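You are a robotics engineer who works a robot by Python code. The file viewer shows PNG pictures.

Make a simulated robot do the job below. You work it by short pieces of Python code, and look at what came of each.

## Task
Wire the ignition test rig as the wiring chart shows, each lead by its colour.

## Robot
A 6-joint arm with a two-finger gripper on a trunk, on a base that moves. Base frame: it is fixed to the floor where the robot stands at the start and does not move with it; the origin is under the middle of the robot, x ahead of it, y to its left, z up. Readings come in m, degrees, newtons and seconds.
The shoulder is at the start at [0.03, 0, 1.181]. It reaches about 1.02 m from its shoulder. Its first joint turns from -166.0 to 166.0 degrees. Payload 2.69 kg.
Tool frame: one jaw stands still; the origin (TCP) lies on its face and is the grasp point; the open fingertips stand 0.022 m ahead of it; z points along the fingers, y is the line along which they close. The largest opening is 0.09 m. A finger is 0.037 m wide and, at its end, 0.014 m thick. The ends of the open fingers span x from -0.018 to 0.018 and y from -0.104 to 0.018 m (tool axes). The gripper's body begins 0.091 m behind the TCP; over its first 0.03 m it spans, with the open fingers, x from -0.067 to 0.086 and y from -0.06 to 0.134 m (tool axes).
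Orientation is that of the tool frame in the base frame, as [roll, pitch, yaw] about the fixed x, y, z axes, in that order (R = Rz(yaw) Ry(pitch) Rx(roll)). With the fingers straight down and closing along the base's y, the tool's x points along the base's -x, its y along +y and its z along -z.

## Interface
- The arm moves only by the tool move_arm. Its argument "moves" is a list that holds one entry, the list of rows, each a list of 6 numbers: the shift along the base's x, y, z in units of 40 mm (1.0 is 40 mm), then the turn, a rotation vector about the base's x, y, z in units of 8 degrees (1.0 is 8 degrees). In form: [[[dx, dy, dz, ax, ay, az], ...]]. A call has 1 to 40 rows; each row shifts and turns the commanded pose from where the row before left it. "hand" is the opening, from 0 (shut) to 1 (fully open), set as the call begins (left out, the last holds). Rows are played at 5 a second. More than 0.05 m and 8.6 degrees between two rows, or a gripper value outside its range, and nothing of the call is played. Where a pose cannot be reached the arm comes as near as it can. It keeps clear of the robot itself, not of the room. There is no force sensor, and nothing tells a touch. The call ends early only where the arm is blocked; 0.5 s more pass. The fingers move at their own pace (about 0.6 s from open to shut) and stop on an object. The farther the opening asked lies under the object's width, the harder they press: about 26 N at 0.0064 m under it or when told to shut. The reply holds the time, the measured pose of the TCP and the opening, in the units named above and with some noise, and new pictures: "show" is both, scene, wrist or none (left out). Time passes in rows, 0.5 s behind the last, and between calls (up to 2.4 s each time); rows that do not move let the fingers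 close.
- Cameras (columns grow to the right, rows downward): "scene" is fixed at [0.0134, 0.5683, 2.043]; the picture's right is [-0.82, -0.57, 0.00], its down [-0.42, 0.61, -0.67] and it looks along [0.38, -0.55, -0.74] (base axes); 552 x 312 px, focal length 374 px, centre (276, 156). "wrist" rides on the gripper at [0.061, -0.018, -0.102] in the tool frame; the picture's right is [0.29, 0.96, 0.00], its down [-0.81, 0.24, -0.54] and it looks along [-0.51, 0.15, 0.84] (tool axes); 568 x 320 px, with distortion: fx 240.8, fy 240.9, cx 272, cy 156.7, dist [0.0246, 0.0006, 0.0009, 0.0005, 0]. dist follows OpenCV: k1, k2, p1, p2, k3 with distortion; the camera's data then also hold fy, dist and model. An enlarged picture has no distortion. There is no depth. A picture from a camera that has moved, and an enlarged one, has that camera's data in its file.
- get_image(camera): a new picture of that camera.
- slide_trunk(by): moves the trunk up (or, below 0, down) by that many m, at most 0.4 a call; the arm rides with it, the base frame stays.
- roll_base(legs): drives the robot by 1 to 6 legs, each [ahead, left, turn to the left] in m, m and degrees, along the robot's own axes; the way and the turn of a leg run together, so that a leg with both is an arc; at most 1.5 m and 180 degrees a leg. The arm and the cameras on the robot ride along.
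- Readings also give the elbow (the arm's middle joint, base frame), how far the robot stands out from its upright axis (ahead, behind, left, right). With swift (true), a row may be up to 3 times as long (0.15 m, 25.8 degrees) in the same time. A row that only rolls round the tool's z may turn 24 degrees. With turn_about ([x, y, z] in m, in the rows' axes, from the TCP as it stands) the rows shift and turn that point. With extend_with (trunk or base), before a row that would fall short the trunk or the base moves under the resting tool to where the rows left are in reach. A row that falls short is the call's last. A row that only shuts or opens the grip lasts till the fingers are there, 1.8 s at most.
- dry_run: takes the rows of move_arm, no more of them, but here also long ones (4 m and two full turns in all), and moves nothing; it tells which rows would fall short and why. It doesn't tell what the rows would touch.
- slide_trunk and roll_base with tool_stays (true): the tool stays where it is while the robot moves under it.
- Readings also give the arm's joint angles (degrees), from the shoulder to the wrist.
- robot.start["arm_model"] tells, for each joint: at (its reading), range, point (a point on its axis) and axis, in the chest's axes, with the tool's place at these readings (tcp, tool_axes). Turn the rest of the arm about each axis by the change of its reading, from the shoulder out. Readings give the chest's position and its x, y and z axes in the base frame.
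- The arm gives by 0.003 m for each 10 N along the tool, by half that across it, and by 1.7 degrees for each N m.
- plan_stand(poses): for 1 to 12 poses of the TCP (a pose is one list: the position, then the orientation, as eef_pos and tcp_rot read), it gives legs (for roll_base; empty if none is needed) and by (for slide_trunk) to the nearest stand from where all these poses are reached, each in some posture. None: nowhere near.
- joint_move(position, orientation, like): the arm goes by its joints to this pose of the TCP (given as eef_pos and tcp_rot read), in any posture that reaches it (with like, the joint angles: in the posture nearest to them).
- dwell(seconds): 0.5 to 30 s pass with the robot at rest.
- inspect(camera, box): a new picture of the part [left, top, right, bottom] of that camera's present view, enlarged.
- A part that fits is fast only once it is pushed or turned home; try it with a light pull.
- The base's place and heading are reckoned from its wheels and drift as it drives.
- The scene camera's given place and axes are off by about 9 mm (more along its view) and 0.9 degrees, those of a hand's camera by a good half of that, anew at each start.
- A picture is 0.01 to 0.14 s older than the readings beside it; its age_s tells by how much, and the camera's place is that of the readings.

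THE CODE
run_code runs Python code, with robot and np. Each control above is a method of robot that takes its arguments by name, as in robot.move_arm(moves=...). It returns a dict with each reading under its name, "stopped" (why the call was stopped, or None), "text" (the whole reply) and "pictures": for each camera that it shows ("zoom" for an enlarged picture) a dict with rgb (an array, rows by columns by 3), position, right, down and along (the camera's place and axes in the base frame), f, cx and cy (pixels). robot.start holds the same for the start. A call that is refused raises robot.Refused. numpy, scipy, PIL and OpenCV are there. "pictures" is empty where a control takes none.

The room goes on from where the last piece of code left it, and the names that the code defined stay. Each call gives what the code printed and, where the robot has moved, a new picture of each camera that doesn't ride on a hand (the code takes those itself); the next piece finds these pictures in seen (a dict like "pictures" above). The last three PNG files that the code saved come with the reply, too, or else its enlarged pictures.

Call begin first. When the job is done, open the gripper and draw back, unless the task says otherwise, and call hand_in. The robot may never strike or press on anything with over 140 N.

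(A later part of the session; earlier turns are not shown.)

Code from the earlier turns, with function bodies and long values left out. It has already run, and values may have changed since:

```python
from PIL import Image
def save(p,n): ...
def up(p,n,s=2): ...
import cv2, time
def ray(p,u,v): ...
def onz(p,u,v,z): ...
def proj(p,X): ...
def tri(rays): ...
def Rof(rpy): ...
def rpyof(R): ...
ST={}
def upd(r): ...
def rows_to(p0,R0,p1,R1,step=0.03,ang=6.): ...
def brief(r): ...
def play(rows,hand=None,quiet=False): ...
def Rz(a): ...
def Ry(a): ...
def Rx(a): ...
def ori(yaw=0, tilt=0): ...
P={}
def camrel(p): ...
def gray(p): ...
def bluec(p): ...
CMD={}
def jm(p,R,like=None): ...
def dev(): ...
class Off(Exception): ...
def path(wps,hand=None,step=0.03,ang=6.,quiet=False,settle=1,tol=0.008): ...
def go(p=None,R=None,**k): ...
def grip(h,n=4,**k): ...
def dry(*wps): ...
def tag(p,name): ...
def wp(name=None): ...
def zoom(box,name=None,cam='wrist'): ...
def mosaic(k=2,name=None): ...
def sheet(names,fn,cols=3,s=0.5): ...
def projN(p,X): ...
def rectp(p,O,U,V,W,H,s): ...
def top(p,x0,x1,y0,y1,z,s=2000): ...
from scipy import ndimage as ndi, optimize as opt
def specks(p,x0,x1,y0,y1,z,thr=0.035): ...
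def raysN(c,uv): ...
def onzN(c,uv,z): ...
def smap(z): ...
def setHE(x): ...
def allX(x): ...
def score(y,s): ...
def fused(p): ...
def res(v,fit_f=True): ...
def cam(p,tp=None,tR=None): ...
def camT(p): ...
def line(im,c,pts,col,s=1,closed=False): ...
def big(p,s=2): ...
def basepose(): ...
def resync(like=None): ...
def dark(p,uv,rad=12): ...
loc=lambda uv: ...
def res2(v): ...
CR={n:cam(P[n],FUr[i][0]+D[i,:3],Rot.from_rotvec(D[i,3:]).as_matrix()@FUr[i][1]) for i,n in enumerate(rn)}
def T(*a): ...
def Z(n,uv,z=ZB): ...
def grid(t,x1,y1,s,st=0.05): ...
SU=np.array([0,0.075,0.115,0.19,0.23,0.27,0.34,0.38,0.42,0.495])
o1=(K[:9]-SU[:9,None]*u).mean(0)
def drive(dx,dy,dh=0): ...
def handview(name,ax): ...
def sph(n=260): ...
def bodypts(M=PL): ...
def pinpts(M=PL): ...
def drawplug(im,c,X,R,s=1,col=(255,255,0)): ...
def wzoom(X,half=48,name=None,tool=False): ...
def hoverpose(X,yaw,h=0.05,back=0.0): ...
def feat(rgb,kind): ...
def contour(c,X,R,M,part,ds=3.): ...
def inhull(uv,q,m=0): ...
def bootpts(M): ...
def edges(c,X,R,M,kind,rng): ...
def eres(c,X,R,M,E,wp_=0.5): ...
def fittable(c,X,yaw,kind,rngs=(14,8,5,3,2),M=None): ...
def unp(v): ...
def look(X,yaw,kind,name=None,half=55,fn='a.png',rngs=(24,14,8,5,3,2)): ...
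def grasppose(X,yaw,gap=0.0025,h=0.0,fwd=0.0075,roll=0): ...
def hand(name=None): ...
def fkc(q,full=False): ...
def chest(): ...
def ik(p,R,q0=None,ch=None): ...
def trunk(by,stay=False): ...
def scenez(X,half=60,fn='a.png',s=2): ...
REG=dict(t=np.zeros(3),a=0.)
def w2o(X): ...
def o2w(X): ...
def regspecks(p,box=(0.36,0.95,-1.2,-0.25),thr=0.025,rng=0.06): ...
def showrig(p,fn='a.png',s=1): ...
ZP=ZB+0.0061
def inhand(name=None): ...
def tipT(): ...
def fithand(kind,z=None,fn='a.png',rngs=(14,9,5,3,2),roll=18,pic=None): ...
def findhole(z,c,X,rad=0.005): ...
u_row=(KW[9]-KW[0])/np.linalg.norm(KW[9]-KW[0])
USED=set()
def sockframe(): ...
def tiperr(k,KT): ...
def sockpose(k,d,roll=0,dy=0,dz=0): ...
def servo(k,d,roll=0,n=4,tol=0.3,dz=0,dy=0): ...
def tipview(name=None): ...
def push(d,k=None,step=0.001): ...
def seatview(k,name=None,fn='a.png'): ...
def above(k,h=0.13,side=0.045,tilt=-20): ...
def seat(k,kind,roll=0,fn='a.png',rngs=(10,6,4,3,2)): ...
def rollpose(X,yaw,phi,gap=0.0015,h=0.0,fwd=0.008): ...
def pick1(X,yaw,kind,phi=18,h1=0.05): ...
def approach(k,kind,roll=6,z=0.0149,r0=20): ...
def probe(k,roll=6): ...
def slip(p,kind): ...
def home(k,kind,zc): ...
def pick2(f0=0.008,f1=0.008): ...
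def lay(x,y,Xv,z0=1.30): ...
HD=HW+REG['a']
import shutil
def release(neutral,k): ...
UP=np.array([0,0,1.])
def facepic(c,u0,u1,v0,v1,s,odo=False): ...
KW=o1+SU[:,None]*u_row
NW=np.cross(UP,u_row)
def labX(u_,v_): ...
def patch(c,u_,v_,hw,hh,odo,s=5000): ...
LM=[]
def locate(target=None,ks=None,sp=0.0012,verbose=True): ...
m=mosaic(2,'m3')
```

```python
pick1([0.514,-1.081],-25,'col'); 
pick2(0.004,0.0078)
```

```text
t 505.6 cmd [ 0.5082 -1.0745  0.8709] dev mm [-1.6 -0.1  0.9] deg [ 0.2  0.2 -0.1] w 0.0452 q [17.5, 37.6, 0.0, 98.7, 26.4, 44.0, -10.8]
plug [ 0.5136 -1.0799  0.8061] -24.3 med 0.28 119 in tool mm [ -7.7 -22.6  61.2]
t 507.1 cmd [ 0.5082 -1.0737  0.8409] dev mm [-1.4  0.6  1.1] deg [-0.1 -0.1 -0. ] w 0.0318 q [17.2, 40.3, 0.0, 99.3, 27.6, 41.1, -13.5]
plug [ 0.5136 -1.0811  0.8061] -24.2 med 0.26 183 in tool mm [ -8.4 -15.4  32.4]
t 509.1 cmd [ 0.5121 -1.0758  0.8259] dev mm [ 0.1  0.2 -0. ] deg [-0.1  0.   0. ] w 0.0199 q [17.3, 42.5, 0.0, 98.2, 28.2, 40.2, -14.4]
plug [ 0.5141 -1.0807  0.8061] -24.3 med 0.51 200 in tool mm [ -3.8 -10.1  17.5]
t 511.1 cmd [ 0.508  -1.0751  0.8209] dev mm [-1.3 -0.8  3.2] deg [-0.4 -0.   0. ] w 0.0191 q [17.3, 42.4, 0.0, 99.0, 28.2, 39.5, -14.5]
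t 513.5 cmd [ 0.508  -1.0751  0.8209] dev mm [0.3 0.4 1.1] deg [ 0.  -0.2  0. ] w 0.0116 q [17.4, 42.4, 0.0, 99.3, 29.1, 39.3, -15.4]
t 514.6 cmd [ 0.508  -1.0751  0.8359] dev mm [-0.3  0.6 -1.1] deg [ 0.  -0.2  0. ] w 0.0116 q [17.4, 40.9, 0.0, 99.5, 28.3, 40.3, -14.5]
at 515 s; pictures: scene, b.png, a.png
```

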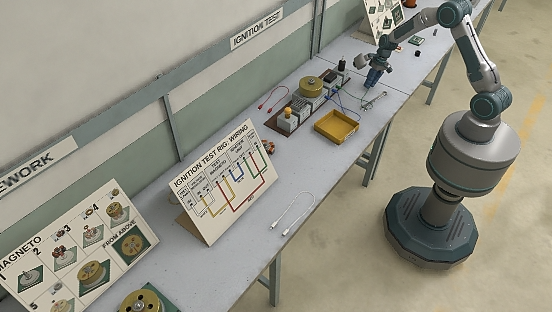

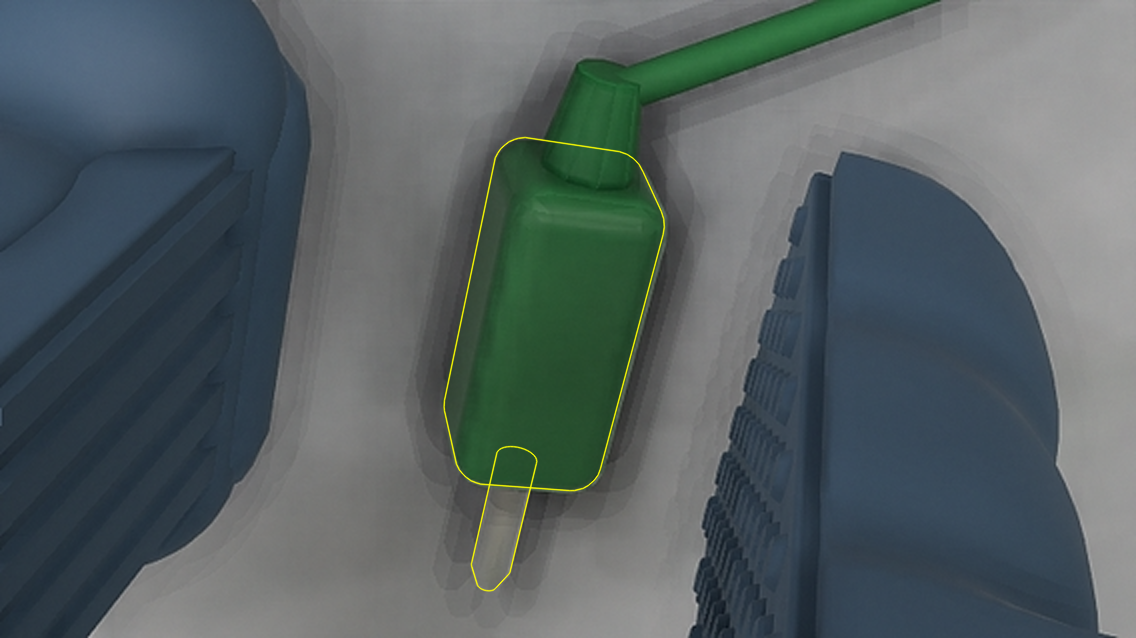

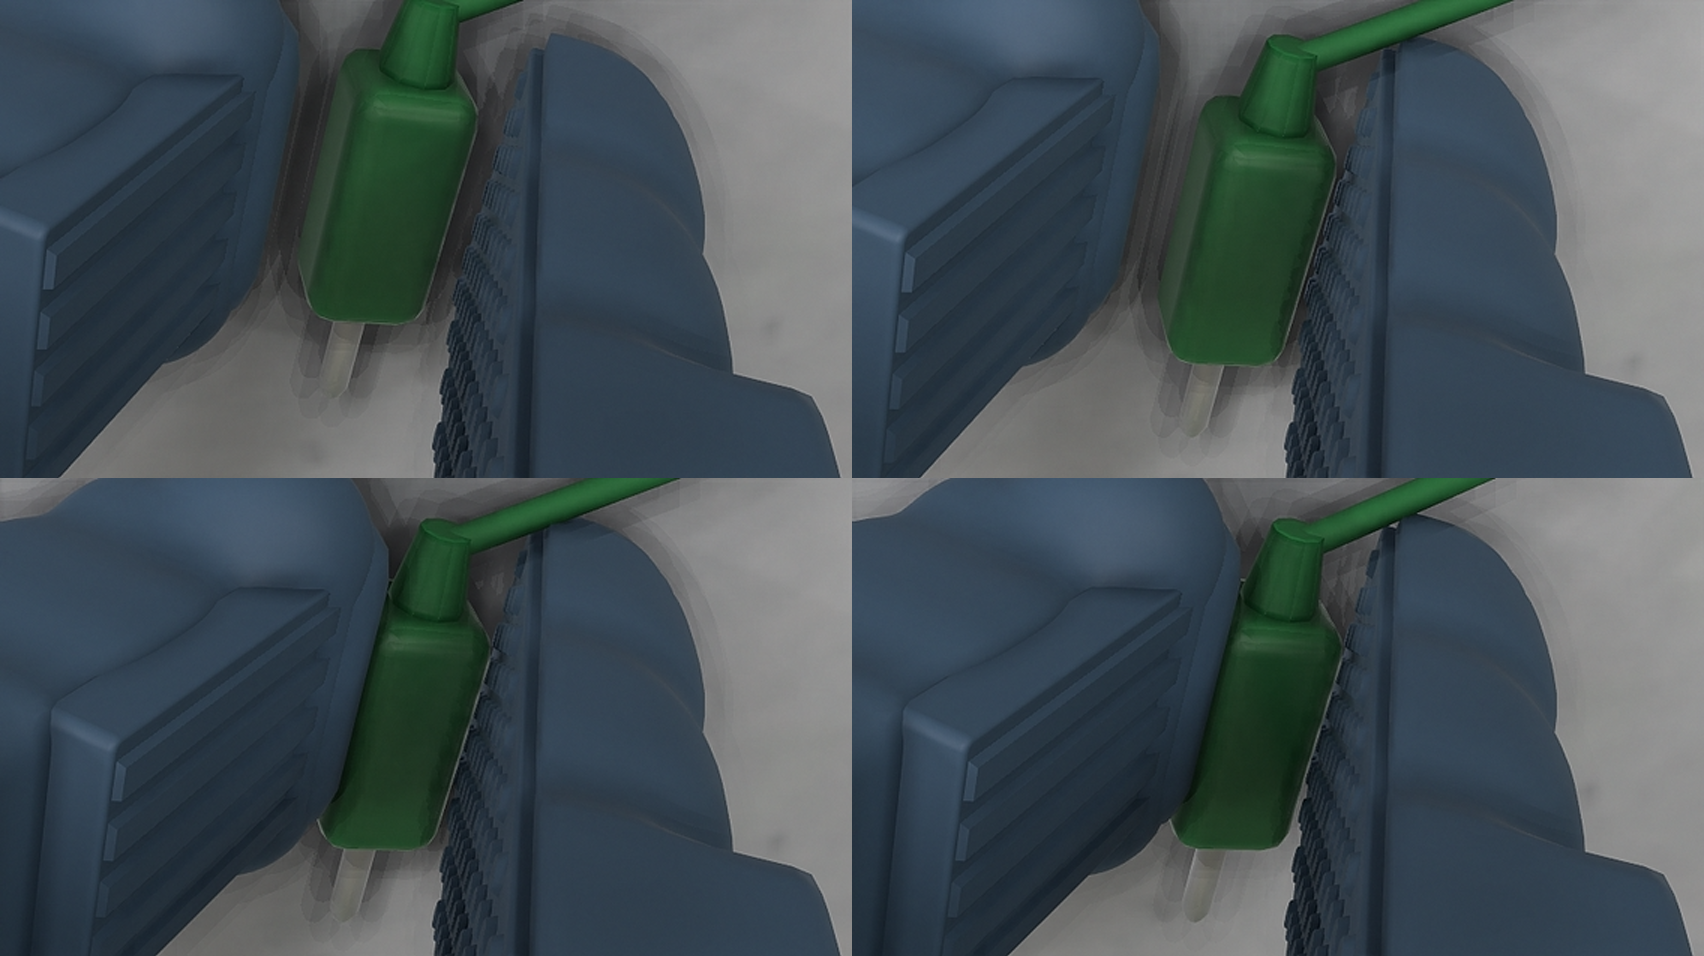

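```python
go(CMD['p']+[0,0,0.04],step=0.01)
approach(10,'col',z=0.0151,r0=21); shutil.copy('a.png','b.png')
scenez(KW[9]+[-0.02,0.0,0.06],46,'c.png')
probe(10)
```

```text
t 515.9 cmd [ 0.508  -1.0751  0.8759] dev mm [-0.4 -0.2  0.7] deg [ 0.  -0.2  0. ] w 0.0116 q [17.5, 37.0, 0.0, 98.8, 26.0, 44.4, -11.5]
t 518.0 cmd [ 0.563  -1.0414  0.8841] dev mm [-1.8  0.1  1.8] deg [-0.1  0.  -0.4] w 0.0116 q [8.6, 43.1, 0.0, 83.4, 7.3, 54.1, -9.4]
labels 11 hole True shift [ 1.27 -1.61 -0.98  0.05] rms 0.47
labels 12 hole True shift [-0.88 -2.07  2.8  -0.08] rms 0.44
in hand [-8.15 -7.6   0.05  2.51] tip mm [-35.7   -7.62  15.1 ] med 0.49 [38, 74]
[-10.7237   2.0857   1.2028]
 servo -0.005 err [-5.54 -0.77  0.14]
 servo -0.005 err [-4.68  0.05  0.34]
 servo -0.002 err [-1.92 -0.75  0.59]
 servo -0.002 err [-1.94 -0.68  0.48]
 servo -0.002 err [-1.83  0.07 -0.49]
 servo -0.002 err [-2.27 -0.2   0.17]
 push 0.002 tip [ 0.2   0.28 -0.65] lag [-0.35 -0.46  0.82] rot [-0.1  0.   0. ] w 0.0116
 push 0.0015 tip [ 0.6   0.78 -0.16] lag [ 0.77 -0.96  0.32] rot [-0.1  0.   0. ] w 0.0116
 push 0.0015 tip [ 1.88  0.83 -0.21] lag [ 0.89 -1.01  0.35] rot [-0.1  0.1  0. ] w 0.0116
at 528 s; pictures: scene, b.png, c.png, a.png
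```

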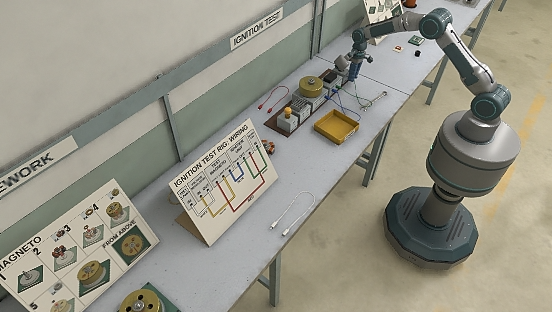

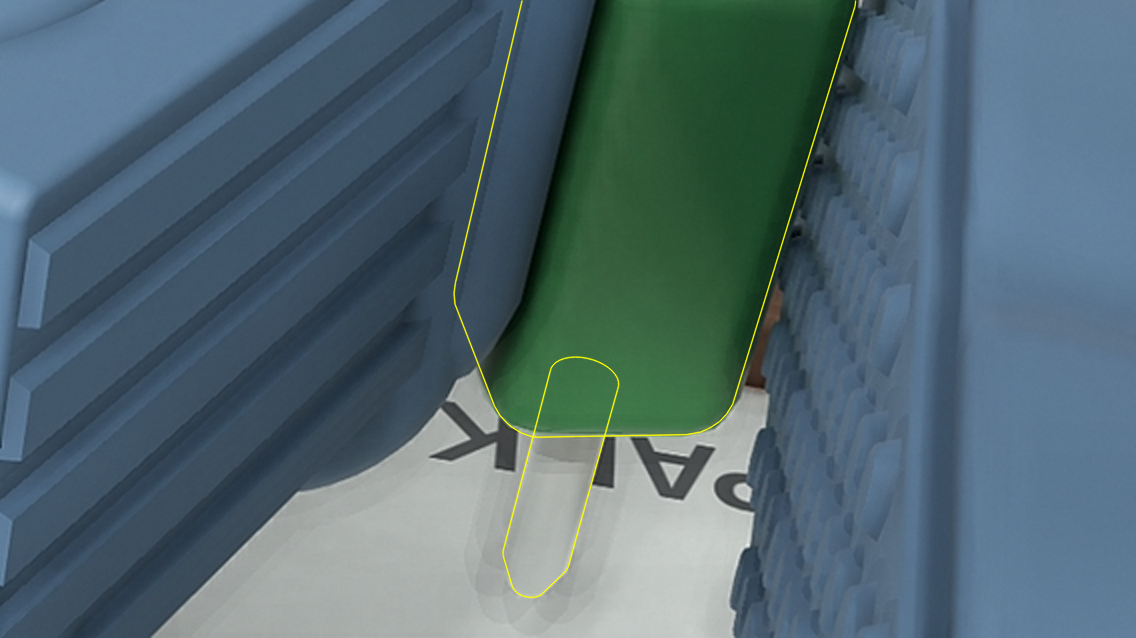

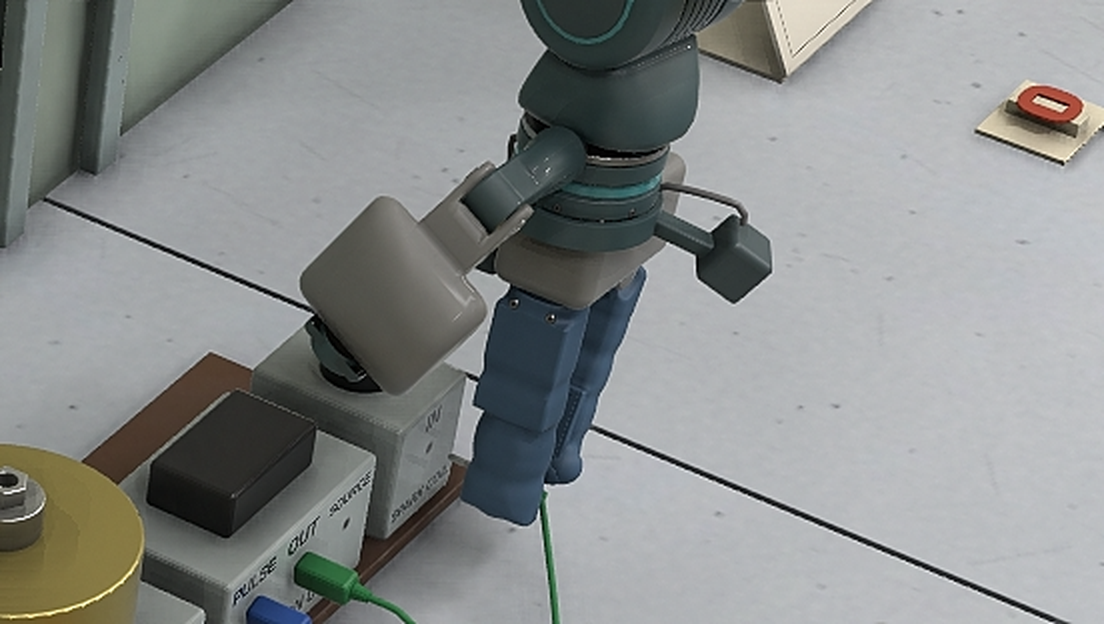

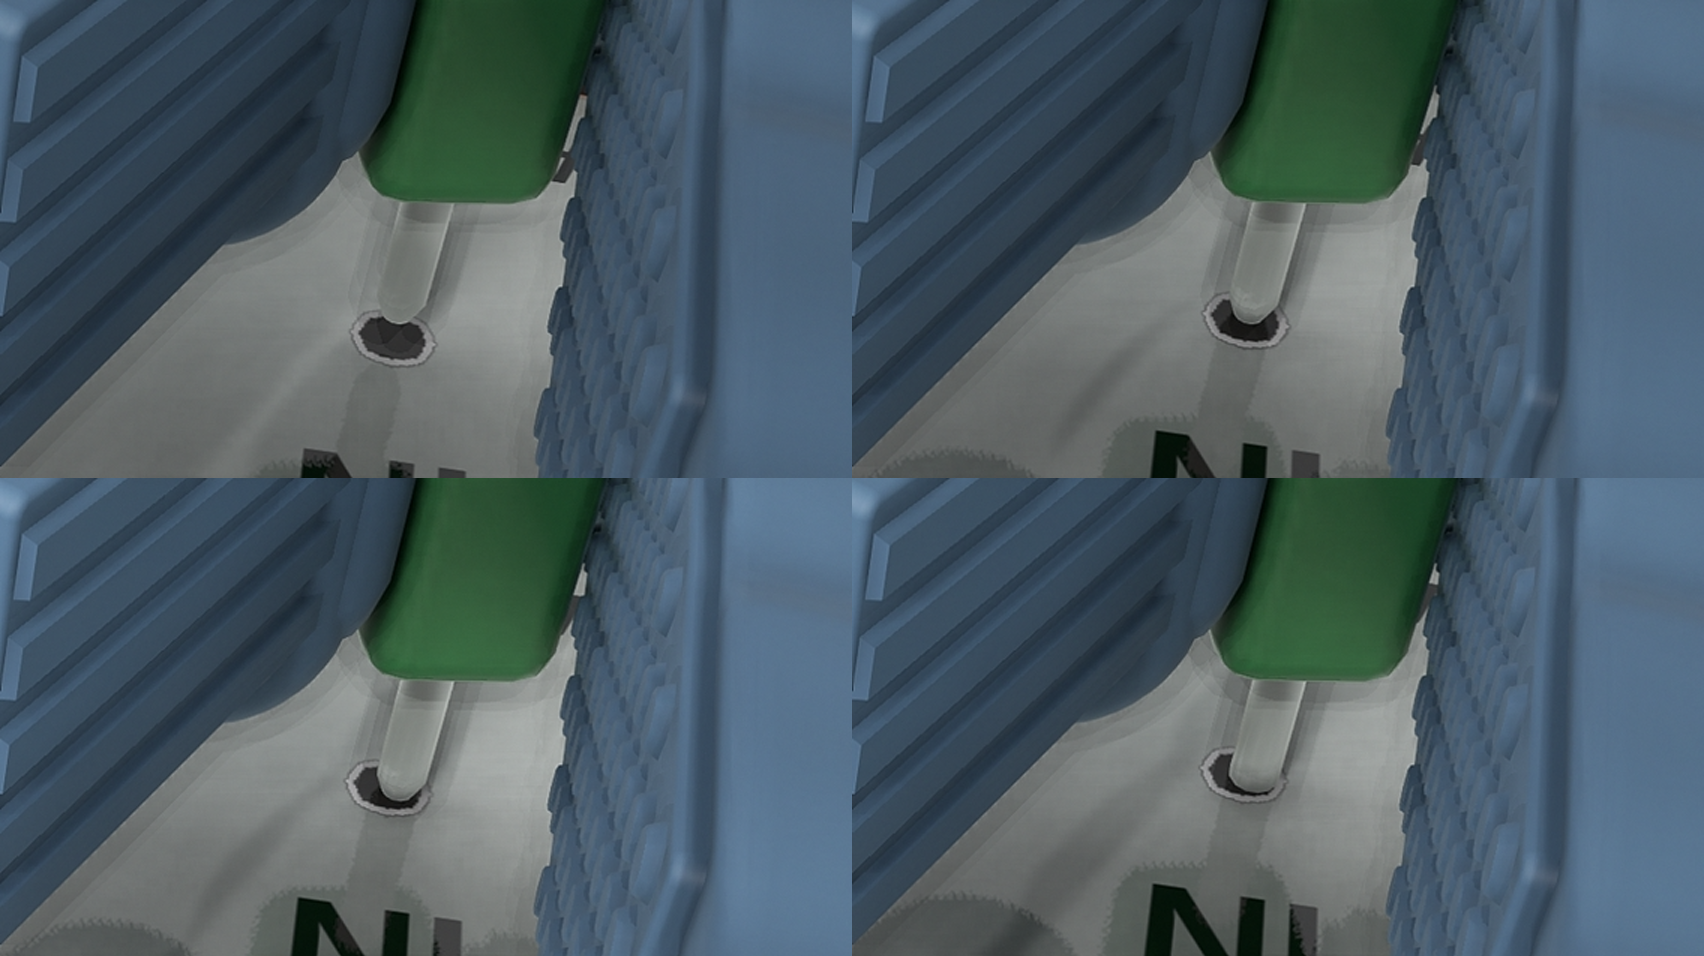

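```python
go(CMD['p']+sockframe()@np.array([0,-0.0008,0.0002]),settle=2,quiet=True)
home(10,'col',0.0146)
```

```text
push 0.002 tip [2.89 0.04 0.23] lag [ 1.6  -1.07  0.57] rot [0.  0.1 0. ] w 0.0116
   depth 2.89 slip -0.00 lag 1.42
 push 0.002 tip [ 4.38 -0.03  0.29] lag [ 2.2  -0.97  0.45] rot [0.  0.3 0. ] w 0.0112
   depth 4.37 slip 0.01 lag 1.93
 push 0.002 tip [ 6.95 -0.03  0.29] lag [ 1.45 -1.01  0.51] rot [-0.1  0.2  0. ] w 0.0112
   depth 6.95 slip 0.01 lag 1.35
 push 0.002 tip [8.14 0.07 0.14] lag [ 2.4  -1.1   0.55] rot [0.  0.4 0. ] w 0.0112
   depth 8.12 slip 0.02 lag 2.17
 push 0.002 tip [9.26 0.05 0.21] lag [ 3.06 -1.16  0.52] rot [-0.1  0.3 -0.1] w 0.0112
   depth 9.24 slip 0.01 lag 3.05
 push 0.002 tip [10.04  0.09  0.22] lag [ 4.31 -1.26  0.33] rot [-0.1  0.7 -0.3] w 0.0117
   depth 10.03 slip 0.01 lag 4.26
 push 0.002 tip [13.    0.1   0.25] lag [ 3.4  -1.26  0.4 ] rot [-0.1  0.5 -0.3] w 0.0117
   depth 13.02 slip -0.02 lag 3.31
 push 0.0012 tip [14.04  0.09  0.22] lag [ 3.58 -1.24  0.42] rot [-0.1  0.5 -0.3] w 0.0117
   depth 14.04 slip -0.00 lag 3.47
labels 2 hole False shift [ 4.64 -1.46  0.35 -0.03] rms 0.16
 push 0.0012 tip [14.01  0.09  0.29] lag [ 4.7  -1.25  0.35] rot [-0.1  0.5 -0.3] w 0.0109
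   depth 14.01 slip 0.01 lag 4.69
numpy/_core/fromnumeric.py:3860: RuntimeWarning: Mean of empty slice.
  return _methods._mean(a, axis=axis, dtype=dtype,
numpy/_core/_methods.py:144: RuntimeWarning: invalid value encountered in scalar divide
  ret = ret.dtype.type(ret / rcount)
labels 0 hole False shift [0. 0. 0. 0.] rms nan
 push 0.0012 tip [19.74 -1.21  0.53] lag [0. 0. 0.] rot [-0.1  0.8 -0.3] w 0.0109
   depth 19.71 slip 0.02 lag 0.17
labels 0 hole False shift [0. 0. 0. 0.] rms nan
 push 0.0012 tip [20.93 -1.21  0.53] lag [0. 0. 0.] rot [-0.1  0.8 -0.3] w 0.0109
   depth 20.91 slip 0.02 lag 0.17
t: 540.0
eef_pos: [0.6079, -1.0441, 0.8597]
tcp_rot: [174.2, -0.9, 177.2]
grip_width: 0.0109
joint angles: [8.3, 52.5, 0.0, 69.6, 6.6, 59.5, -8.2]
elbow: [0.2767, -1.0261, 1.2646]
joints allow a turn about the tool's z of: [180.0, -160.0]
trunk travel left (down, up): [-0.113, 0.427]
robot x, y, heading: [-0.0971, -0.98, 0.7]
stands out: [0.792, 0.27, 0.27, 0.27]
chest position: [-0.0984, -0.9799, 1.0476]
chest axes: [[0.9999, 0.0118, -0.0003], [-0.0118, 0.9999, 0.0006], [0.0003, -0.0006, 1.0]]
Traceback (most recent call last):
  File "code66", line 14, in home
    e=push(0.002 if (not log or log[-1][0]<12) else 0.0012,k,); sl=slip(tipview('v1' if i<3 else 'v2'),kind)-s0; lag=(sockframe().T@(CMD['p']+CMD['R']@tipT()-w2o(KW[k-1])))[0]*1e3-e[0]
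  File "code55", line 11, in push
    go(CMD['p']+sockframe()@np.array([d,0,0]),step=step,settle=2,quiet=True)
    ~~^^^^^^^^^^^^^^^^^^^^^^^^^^^^^^^^^^^^^^^^^^^^^^^^^^^^^^^^^^^^^^^^^^^^^^
  File "code16", line 22, in go
    def go(p=None,R=None,**k): return path([(p,R)],**k)
                                      ~~~~^^^^^^^^^^^^^
  File "code16", line 20, in path
    if r['stopped'] or np.linalg.norm(e)>tol*1e3 or np.linalg.norm(a)>3: print(r['text']); raise Off()
                                                                                           ^^^^^^^^^^^
Off
at 540 s; pictures: scene, 1462_zoom.png, 1463_zoom.png, 1464_zoom.png
```

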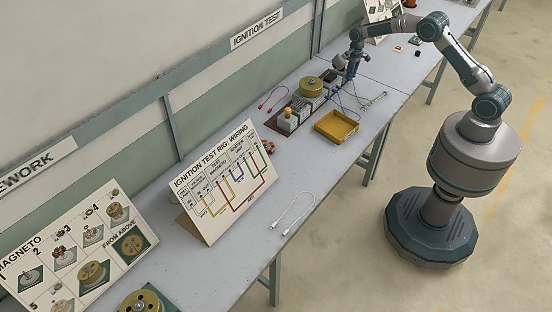

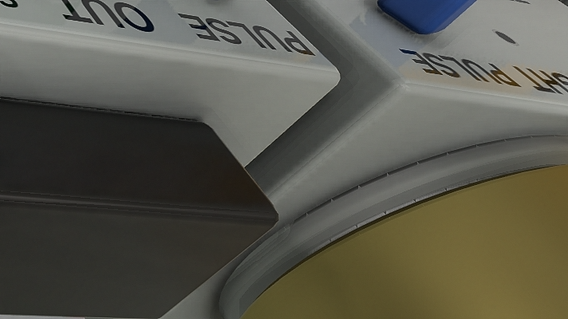

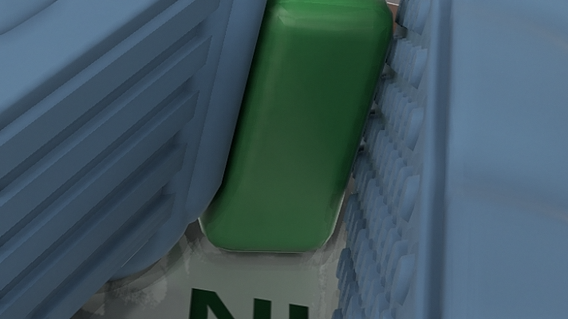

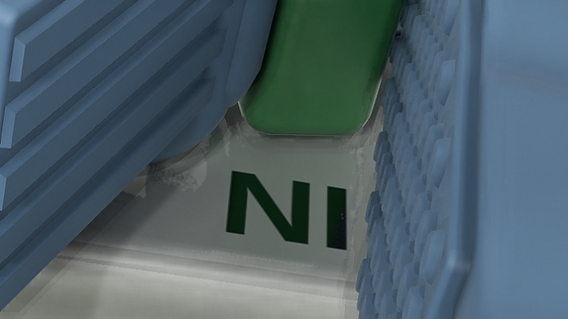

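```python
go(CMD['p']-sockframe()@np.array([0.008,0,0]),step=0.002,settle=2)
LAG=dict(v=np.zeros(3))
def push(d,k=None,step=0.001):
    go(CMD['p']+sockframe()@np.array([d,0,0]),step=step,settle=2,quiet=True,tol=0.010)
    if k:
        t,a=REG['t'].copy(),REG['a']; g=LAG['v'].copy()
        g[0]=g[0]+(0.5*d*1e3 if d>0 else d*1e3); REG['t']=t+sockframe()@g/1e3
        KT=locate(k,verbose=False,sp=0.003); e=tiperr(k,KT); lag=sockframe().T@(REG['t']-t)*1e3; REG['t'],REG['a']=t,a
        if np.allclose(lag,g,atol=1e-3): raise Off('lost')
        LAG['v']=lag
        print(' push',round(d,4),'tip',e.round(2),'lag',lag.round(2),'rot',dev()[1].round(1),'w',ST['r']['grip_width']); return e
_probe=probe
def probe(k,roll=6): LAG['v']=np.zeros(3); _probe(k,roll)
LAG['v']=np.array([0.3,-1,0.4]); push(-0.0005,10); tipview('v0'); push(-0.002,10); tipview('v1'); sheet(['v0','v1'],'a.png',2,1.5)
```

```text
t 541.3 cmd [ 0.6081 -1.0457  0.86  ] dev mm [-0.4  1.4 -0.5] deg [-0.1  0.4 -0.2] w 0.0115 q [8.4, 51.3, 0.0, 71.4, 6.9, 58.0, -8.9]
 push -0.0005 tip [14.06  0.14  0.16] lag [ 0.01 -1.25  0.57] rot [-0.1  0.3 -0.2] w 0.0115
 push -0.002 tip [13.82 -0.01  0.56] lag [-1.96 -1.06  0.31] rot [-0.2  0.   0. ] w 0.0115
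at 543 s; pictures: scene, a.png
```

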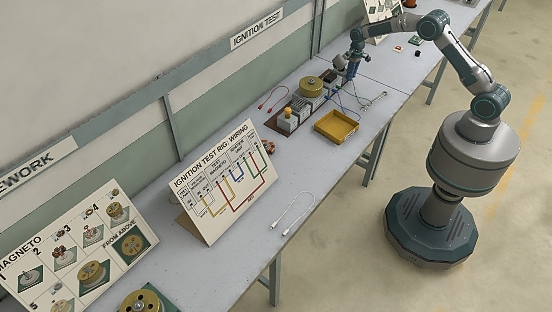

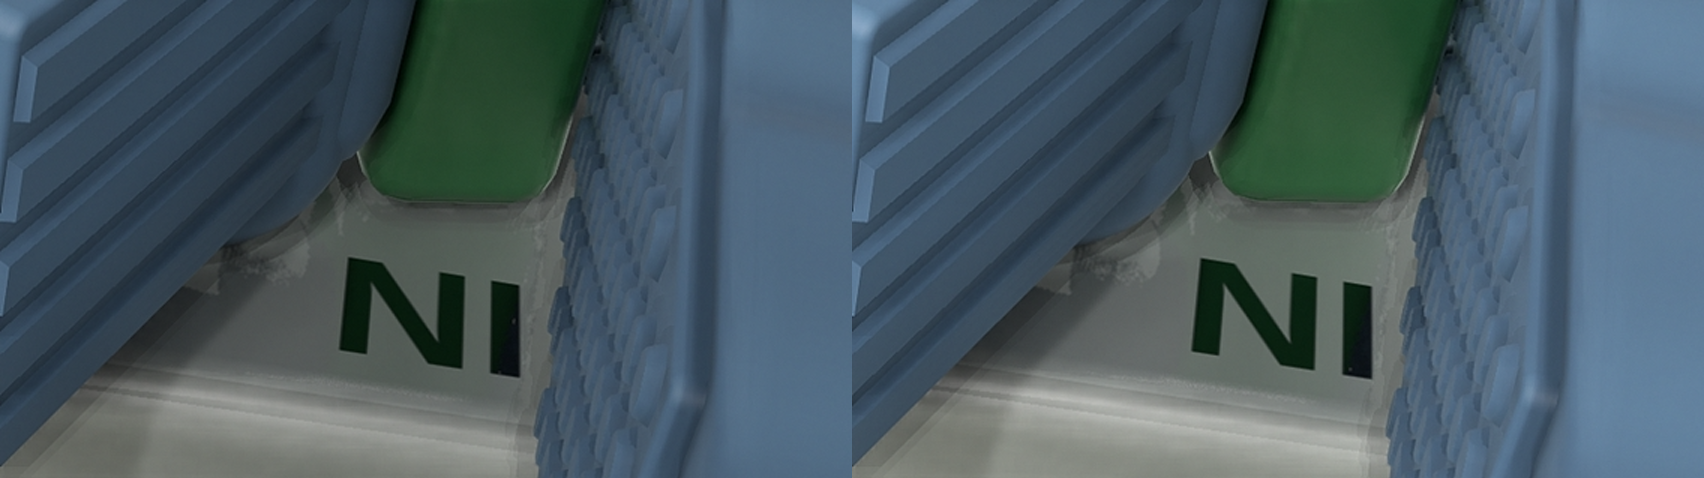

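```python
release(0.002,10)
go([0.555,-1.0,0.99],ori(HD,-8),hand=0.8,settle=3)
KT=locate(9,sp=0.003); seat(10,'col',-15,'a.png'); save(P['loc'],'b.png'); scenez([0.53,-0.88,0.82],55,'c.png');
```

```text
t 550.0 cmd [ 0.5886 -1.0433  0.93  ] dev mm [-3.2  0.2 -3.2] deg [-0.2  0.1 -0.2] w 0.0176 q [8.5, 43.5, 0.0, 75.3, 6.7, 61.8, -8.5]
t 551.3 cmd [ 0.555 -1.     0.99 ] dev mm [-1.9 -2.3  0. ] deg [ 0.1 -0.1 -0.1] w 0.0715 q [2.9, 39.7, 0.0, 72.6, 0.1, 75.5, 0.2]
labels 8 hole False shift [ 1.15  1.64  0.29 -0.09] rms 0.14
socket 10 gap mm -0.13 roll -15.2 side 0.21 med 0.48
at 551 s; pictures: scene, a.png, b.png, c.png
```

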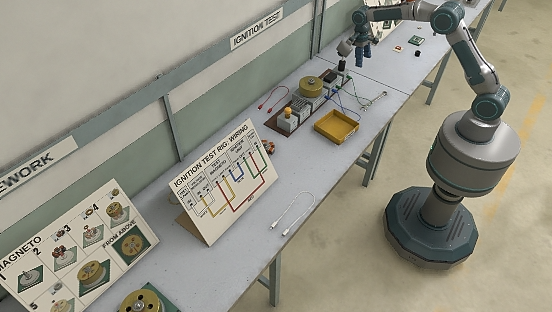

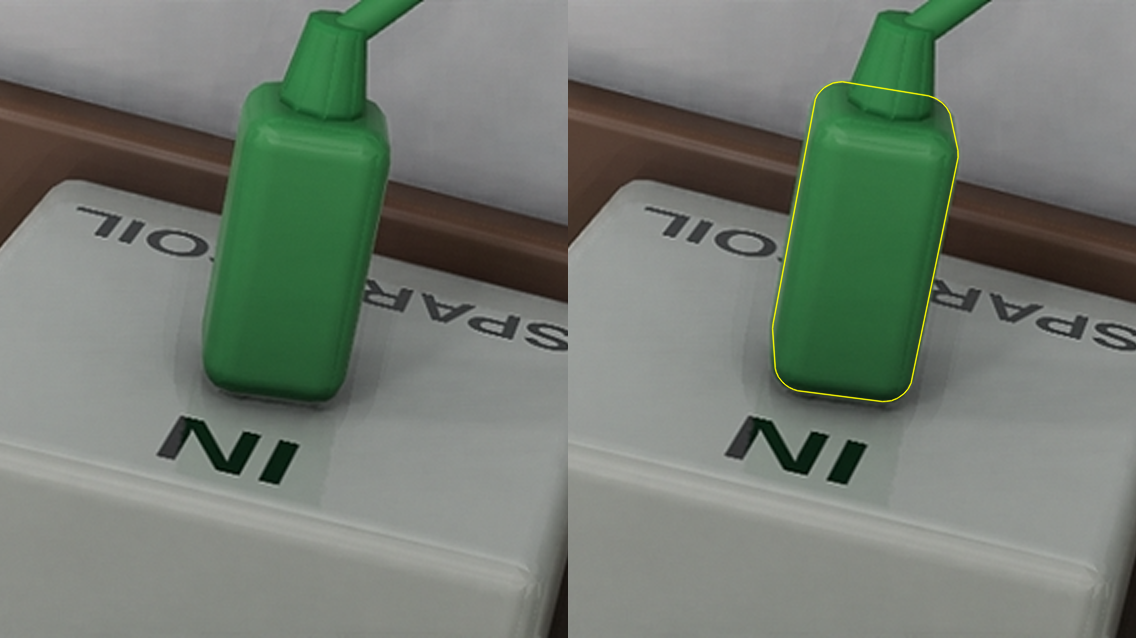

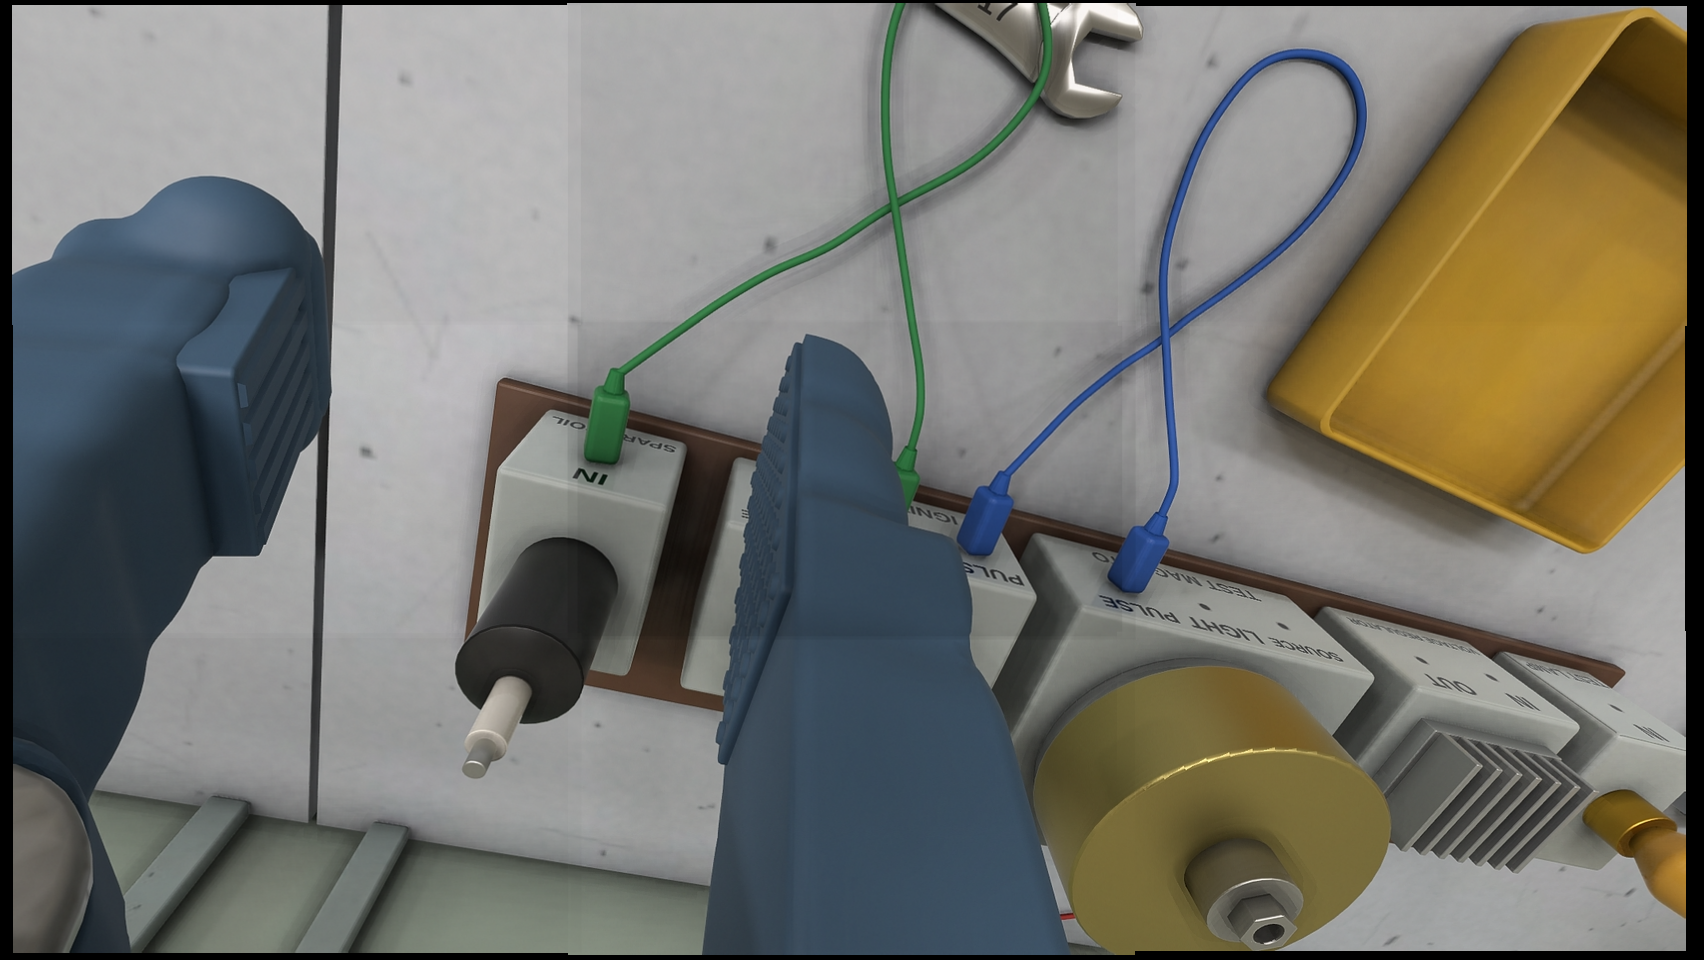

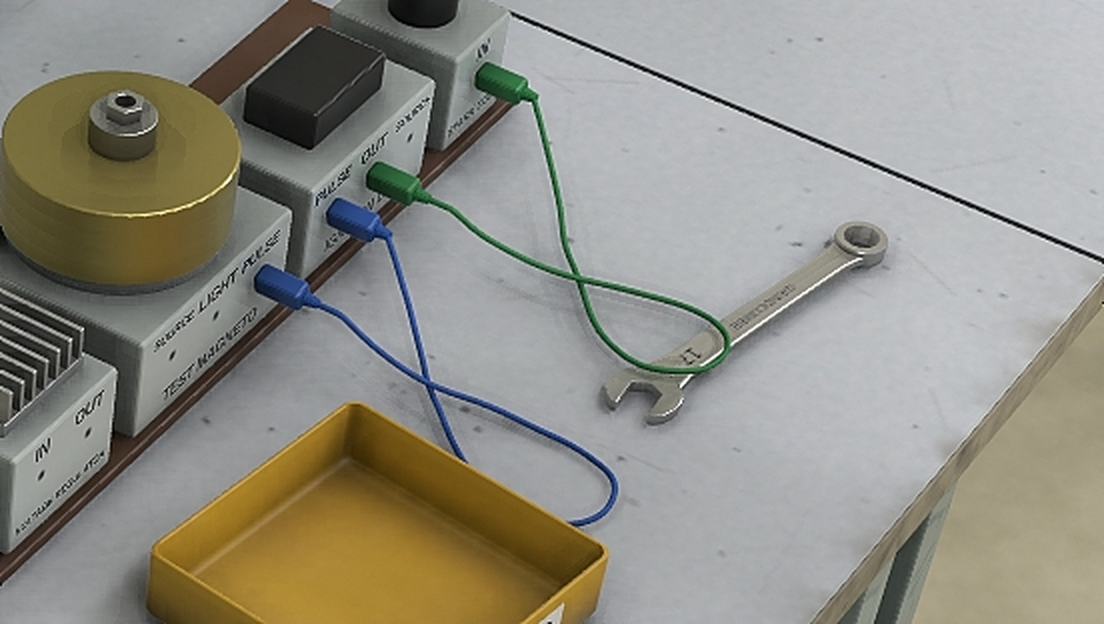

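```python
go([0.40,-0.98,1.15],ori(-3,0))
drive(0.05,0.42,-0.7)
S=robot.get_image(camera='scene')['pictures']['scene']
z=zoom([330,130,552,312],cam='scene'); im=big(z); cp,_=chest(); t=np.linspace(0,2*np.pi,60)
for zz,rr,col in ((cp[2]-0.20,0.18,(255,0,0)),(cp[2]-0.42,0.18,(255,255,0)),(0.05,0.27,(0,255,255))):
    line(im,z,np.c_[cp[0]+rr*np.cos(t),cp[1]+rr*np.sin(t),np.full(60,zz)],col,2)
Image.fromarray(im).save('a.png'); print(cp)
go([0.30,-0.50,1.10],ori(-120,10),settle=2); m=mosaic(2,'leg'); save(m,'b.png')
```

```text
t 553.6 cmd [ 0.4  -0.98  1.15] dev mm [-3.4 -3.  -0.5] deg [ 0.2 -0.1  0.1] w 0.0715 q [1.3, 7.2, 0.0, 97.3, 0.1, 75.3, 2.2]
[-0.0525, -0.5615, 0.1] None [0.4427, -0.5709, 1.1493] [179.9, 0.0, 176.4]
t 557.0 p [0.4431, -0.5727, 1.149] rpy [179.9, 0.0, 175.9] w 0.0715 q [1.5, 7.4, 0.0, 97.1, 0.1, 75.4, 2.5] stop None
[-0.0507 -0.5586  1.0464]
t 561.6 cmd [ 0.3 -0.5  1.1] dev mm [ 0.4 -2.2  3.7] deg [-0.  -0.   0.4] w 0.0715 q [-15.3, -6.2, 0.0, 120.2, -7.3, 73.1, 137.6]
at 562 s; pictures: scene, a.png, b.png
```

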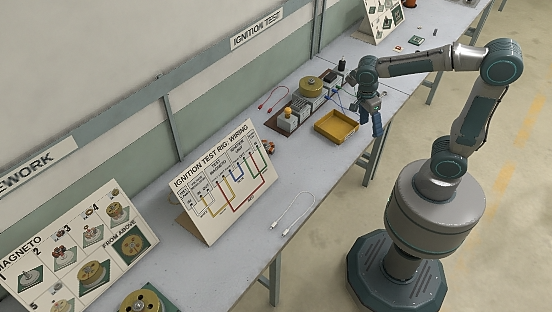

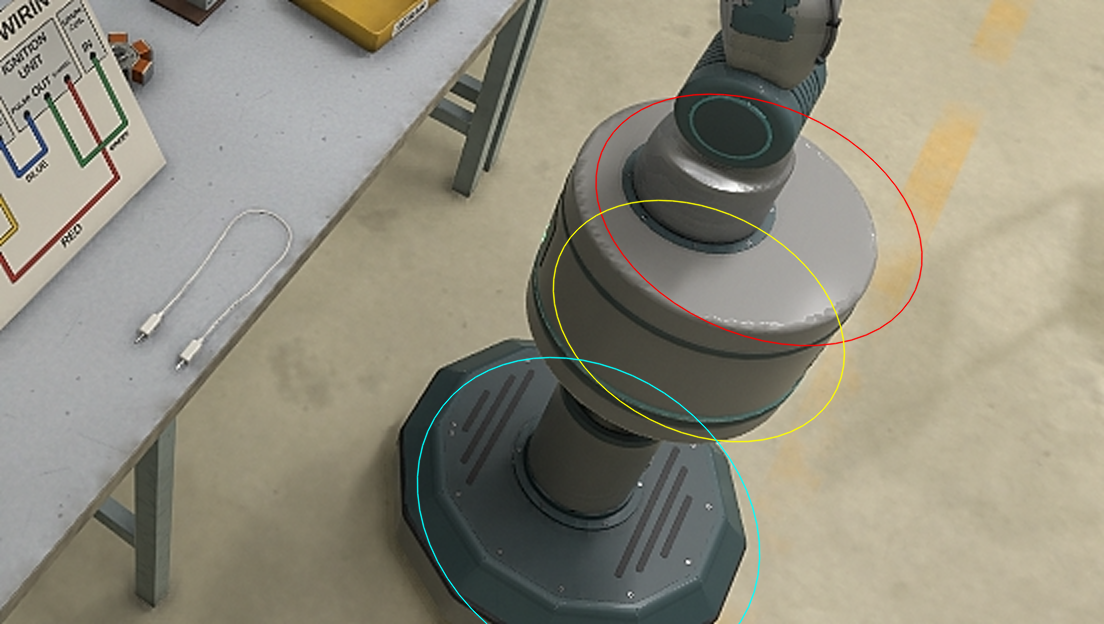

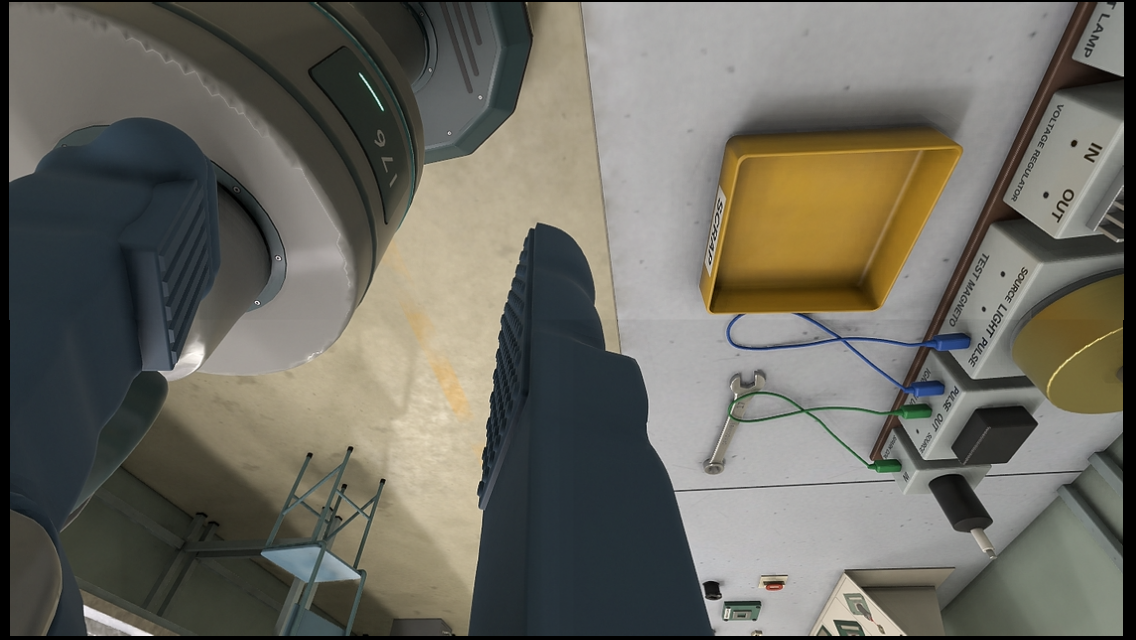

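```python
print('legs',onz(z,153/2,605/2,0),onz(z,462/2,192/2,0))
go([0.42,-0.56,1.15],ori(-3,0))
trunk(0.28)
drive(0.22,0.0,0)
go([0.70,-0.58,1.25],ori(-3,-10),hand=1,settle=3); m=mosaic(3,'b1'); regspecks(m,thr=0.02); REG['t'][2]=0
go([0.78,-0.47,1.10],ori(-3,-10),settle=3); m2=mosaic(3,'b2'); regspecks(m2,thr=0.02)
save(m2,'a.png')
Image.fromarray(grid(top(cam(m2),0.62,1.0,-0.90,-0.25,ZP,2500),1.0,-0.25,2500,0.02)).save('b.png')
```

```text
legs [ 0.4434 -0.0428  0.    ] [ 0.3987 -1.0655  0.    ]
t 566.1 cmd [ 0.42 -0.56  1.15] dev mm [-0.9 -1.8  1.3] deg [0.  0.2 0.3] w 0.0715 q [0.2, 4.2, 0.0, 100.6, 0.0, 75.4, 2.5]
trunk [-0.396, 0.144] dev [-0.3 -1.1  1.6]
[0.1664, -0.5618, -0.2] None [0.6361, -0.5643, 1.4321] [-179.8, -0.3, 177.0]
t 572.9 p [0.6362, -0.5639, 1.4331] rpy [-179.9, -0.3, 177.0] w 0.0715 q [0.3, 3.9, 0.0, 100.4, 0.0, 75.9, 2.6] stop None
t 575.2 cmd [ 0.7  -0.58  1.25] dev mm [-0.4  0.1  2.6] deg [0.  0.2 0. ] w 0.0896 q [2.1, 26.2, 0.0, 98.9, 0.2, 64.8, 0.7]
specks 66 matched 19 score 17.7 [-0.0088 -0.0064  0.9429] rms 0.38
t 577.3 cmd [ 0.78 -0.47  1.1 ] dev mm [-1.1  2.2 -0.6] deg [0.  0.2 0. ] w 0.0896 q [-8.3, 48.1, 0.0, 85.2, 2.3, 56.5, 9.8]
specks 37 matched 10 score 9.8 [-0.008  -0.0074  0.9364] rms 0.17
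at 577 s; pictures: scene, a.png, b.png
```

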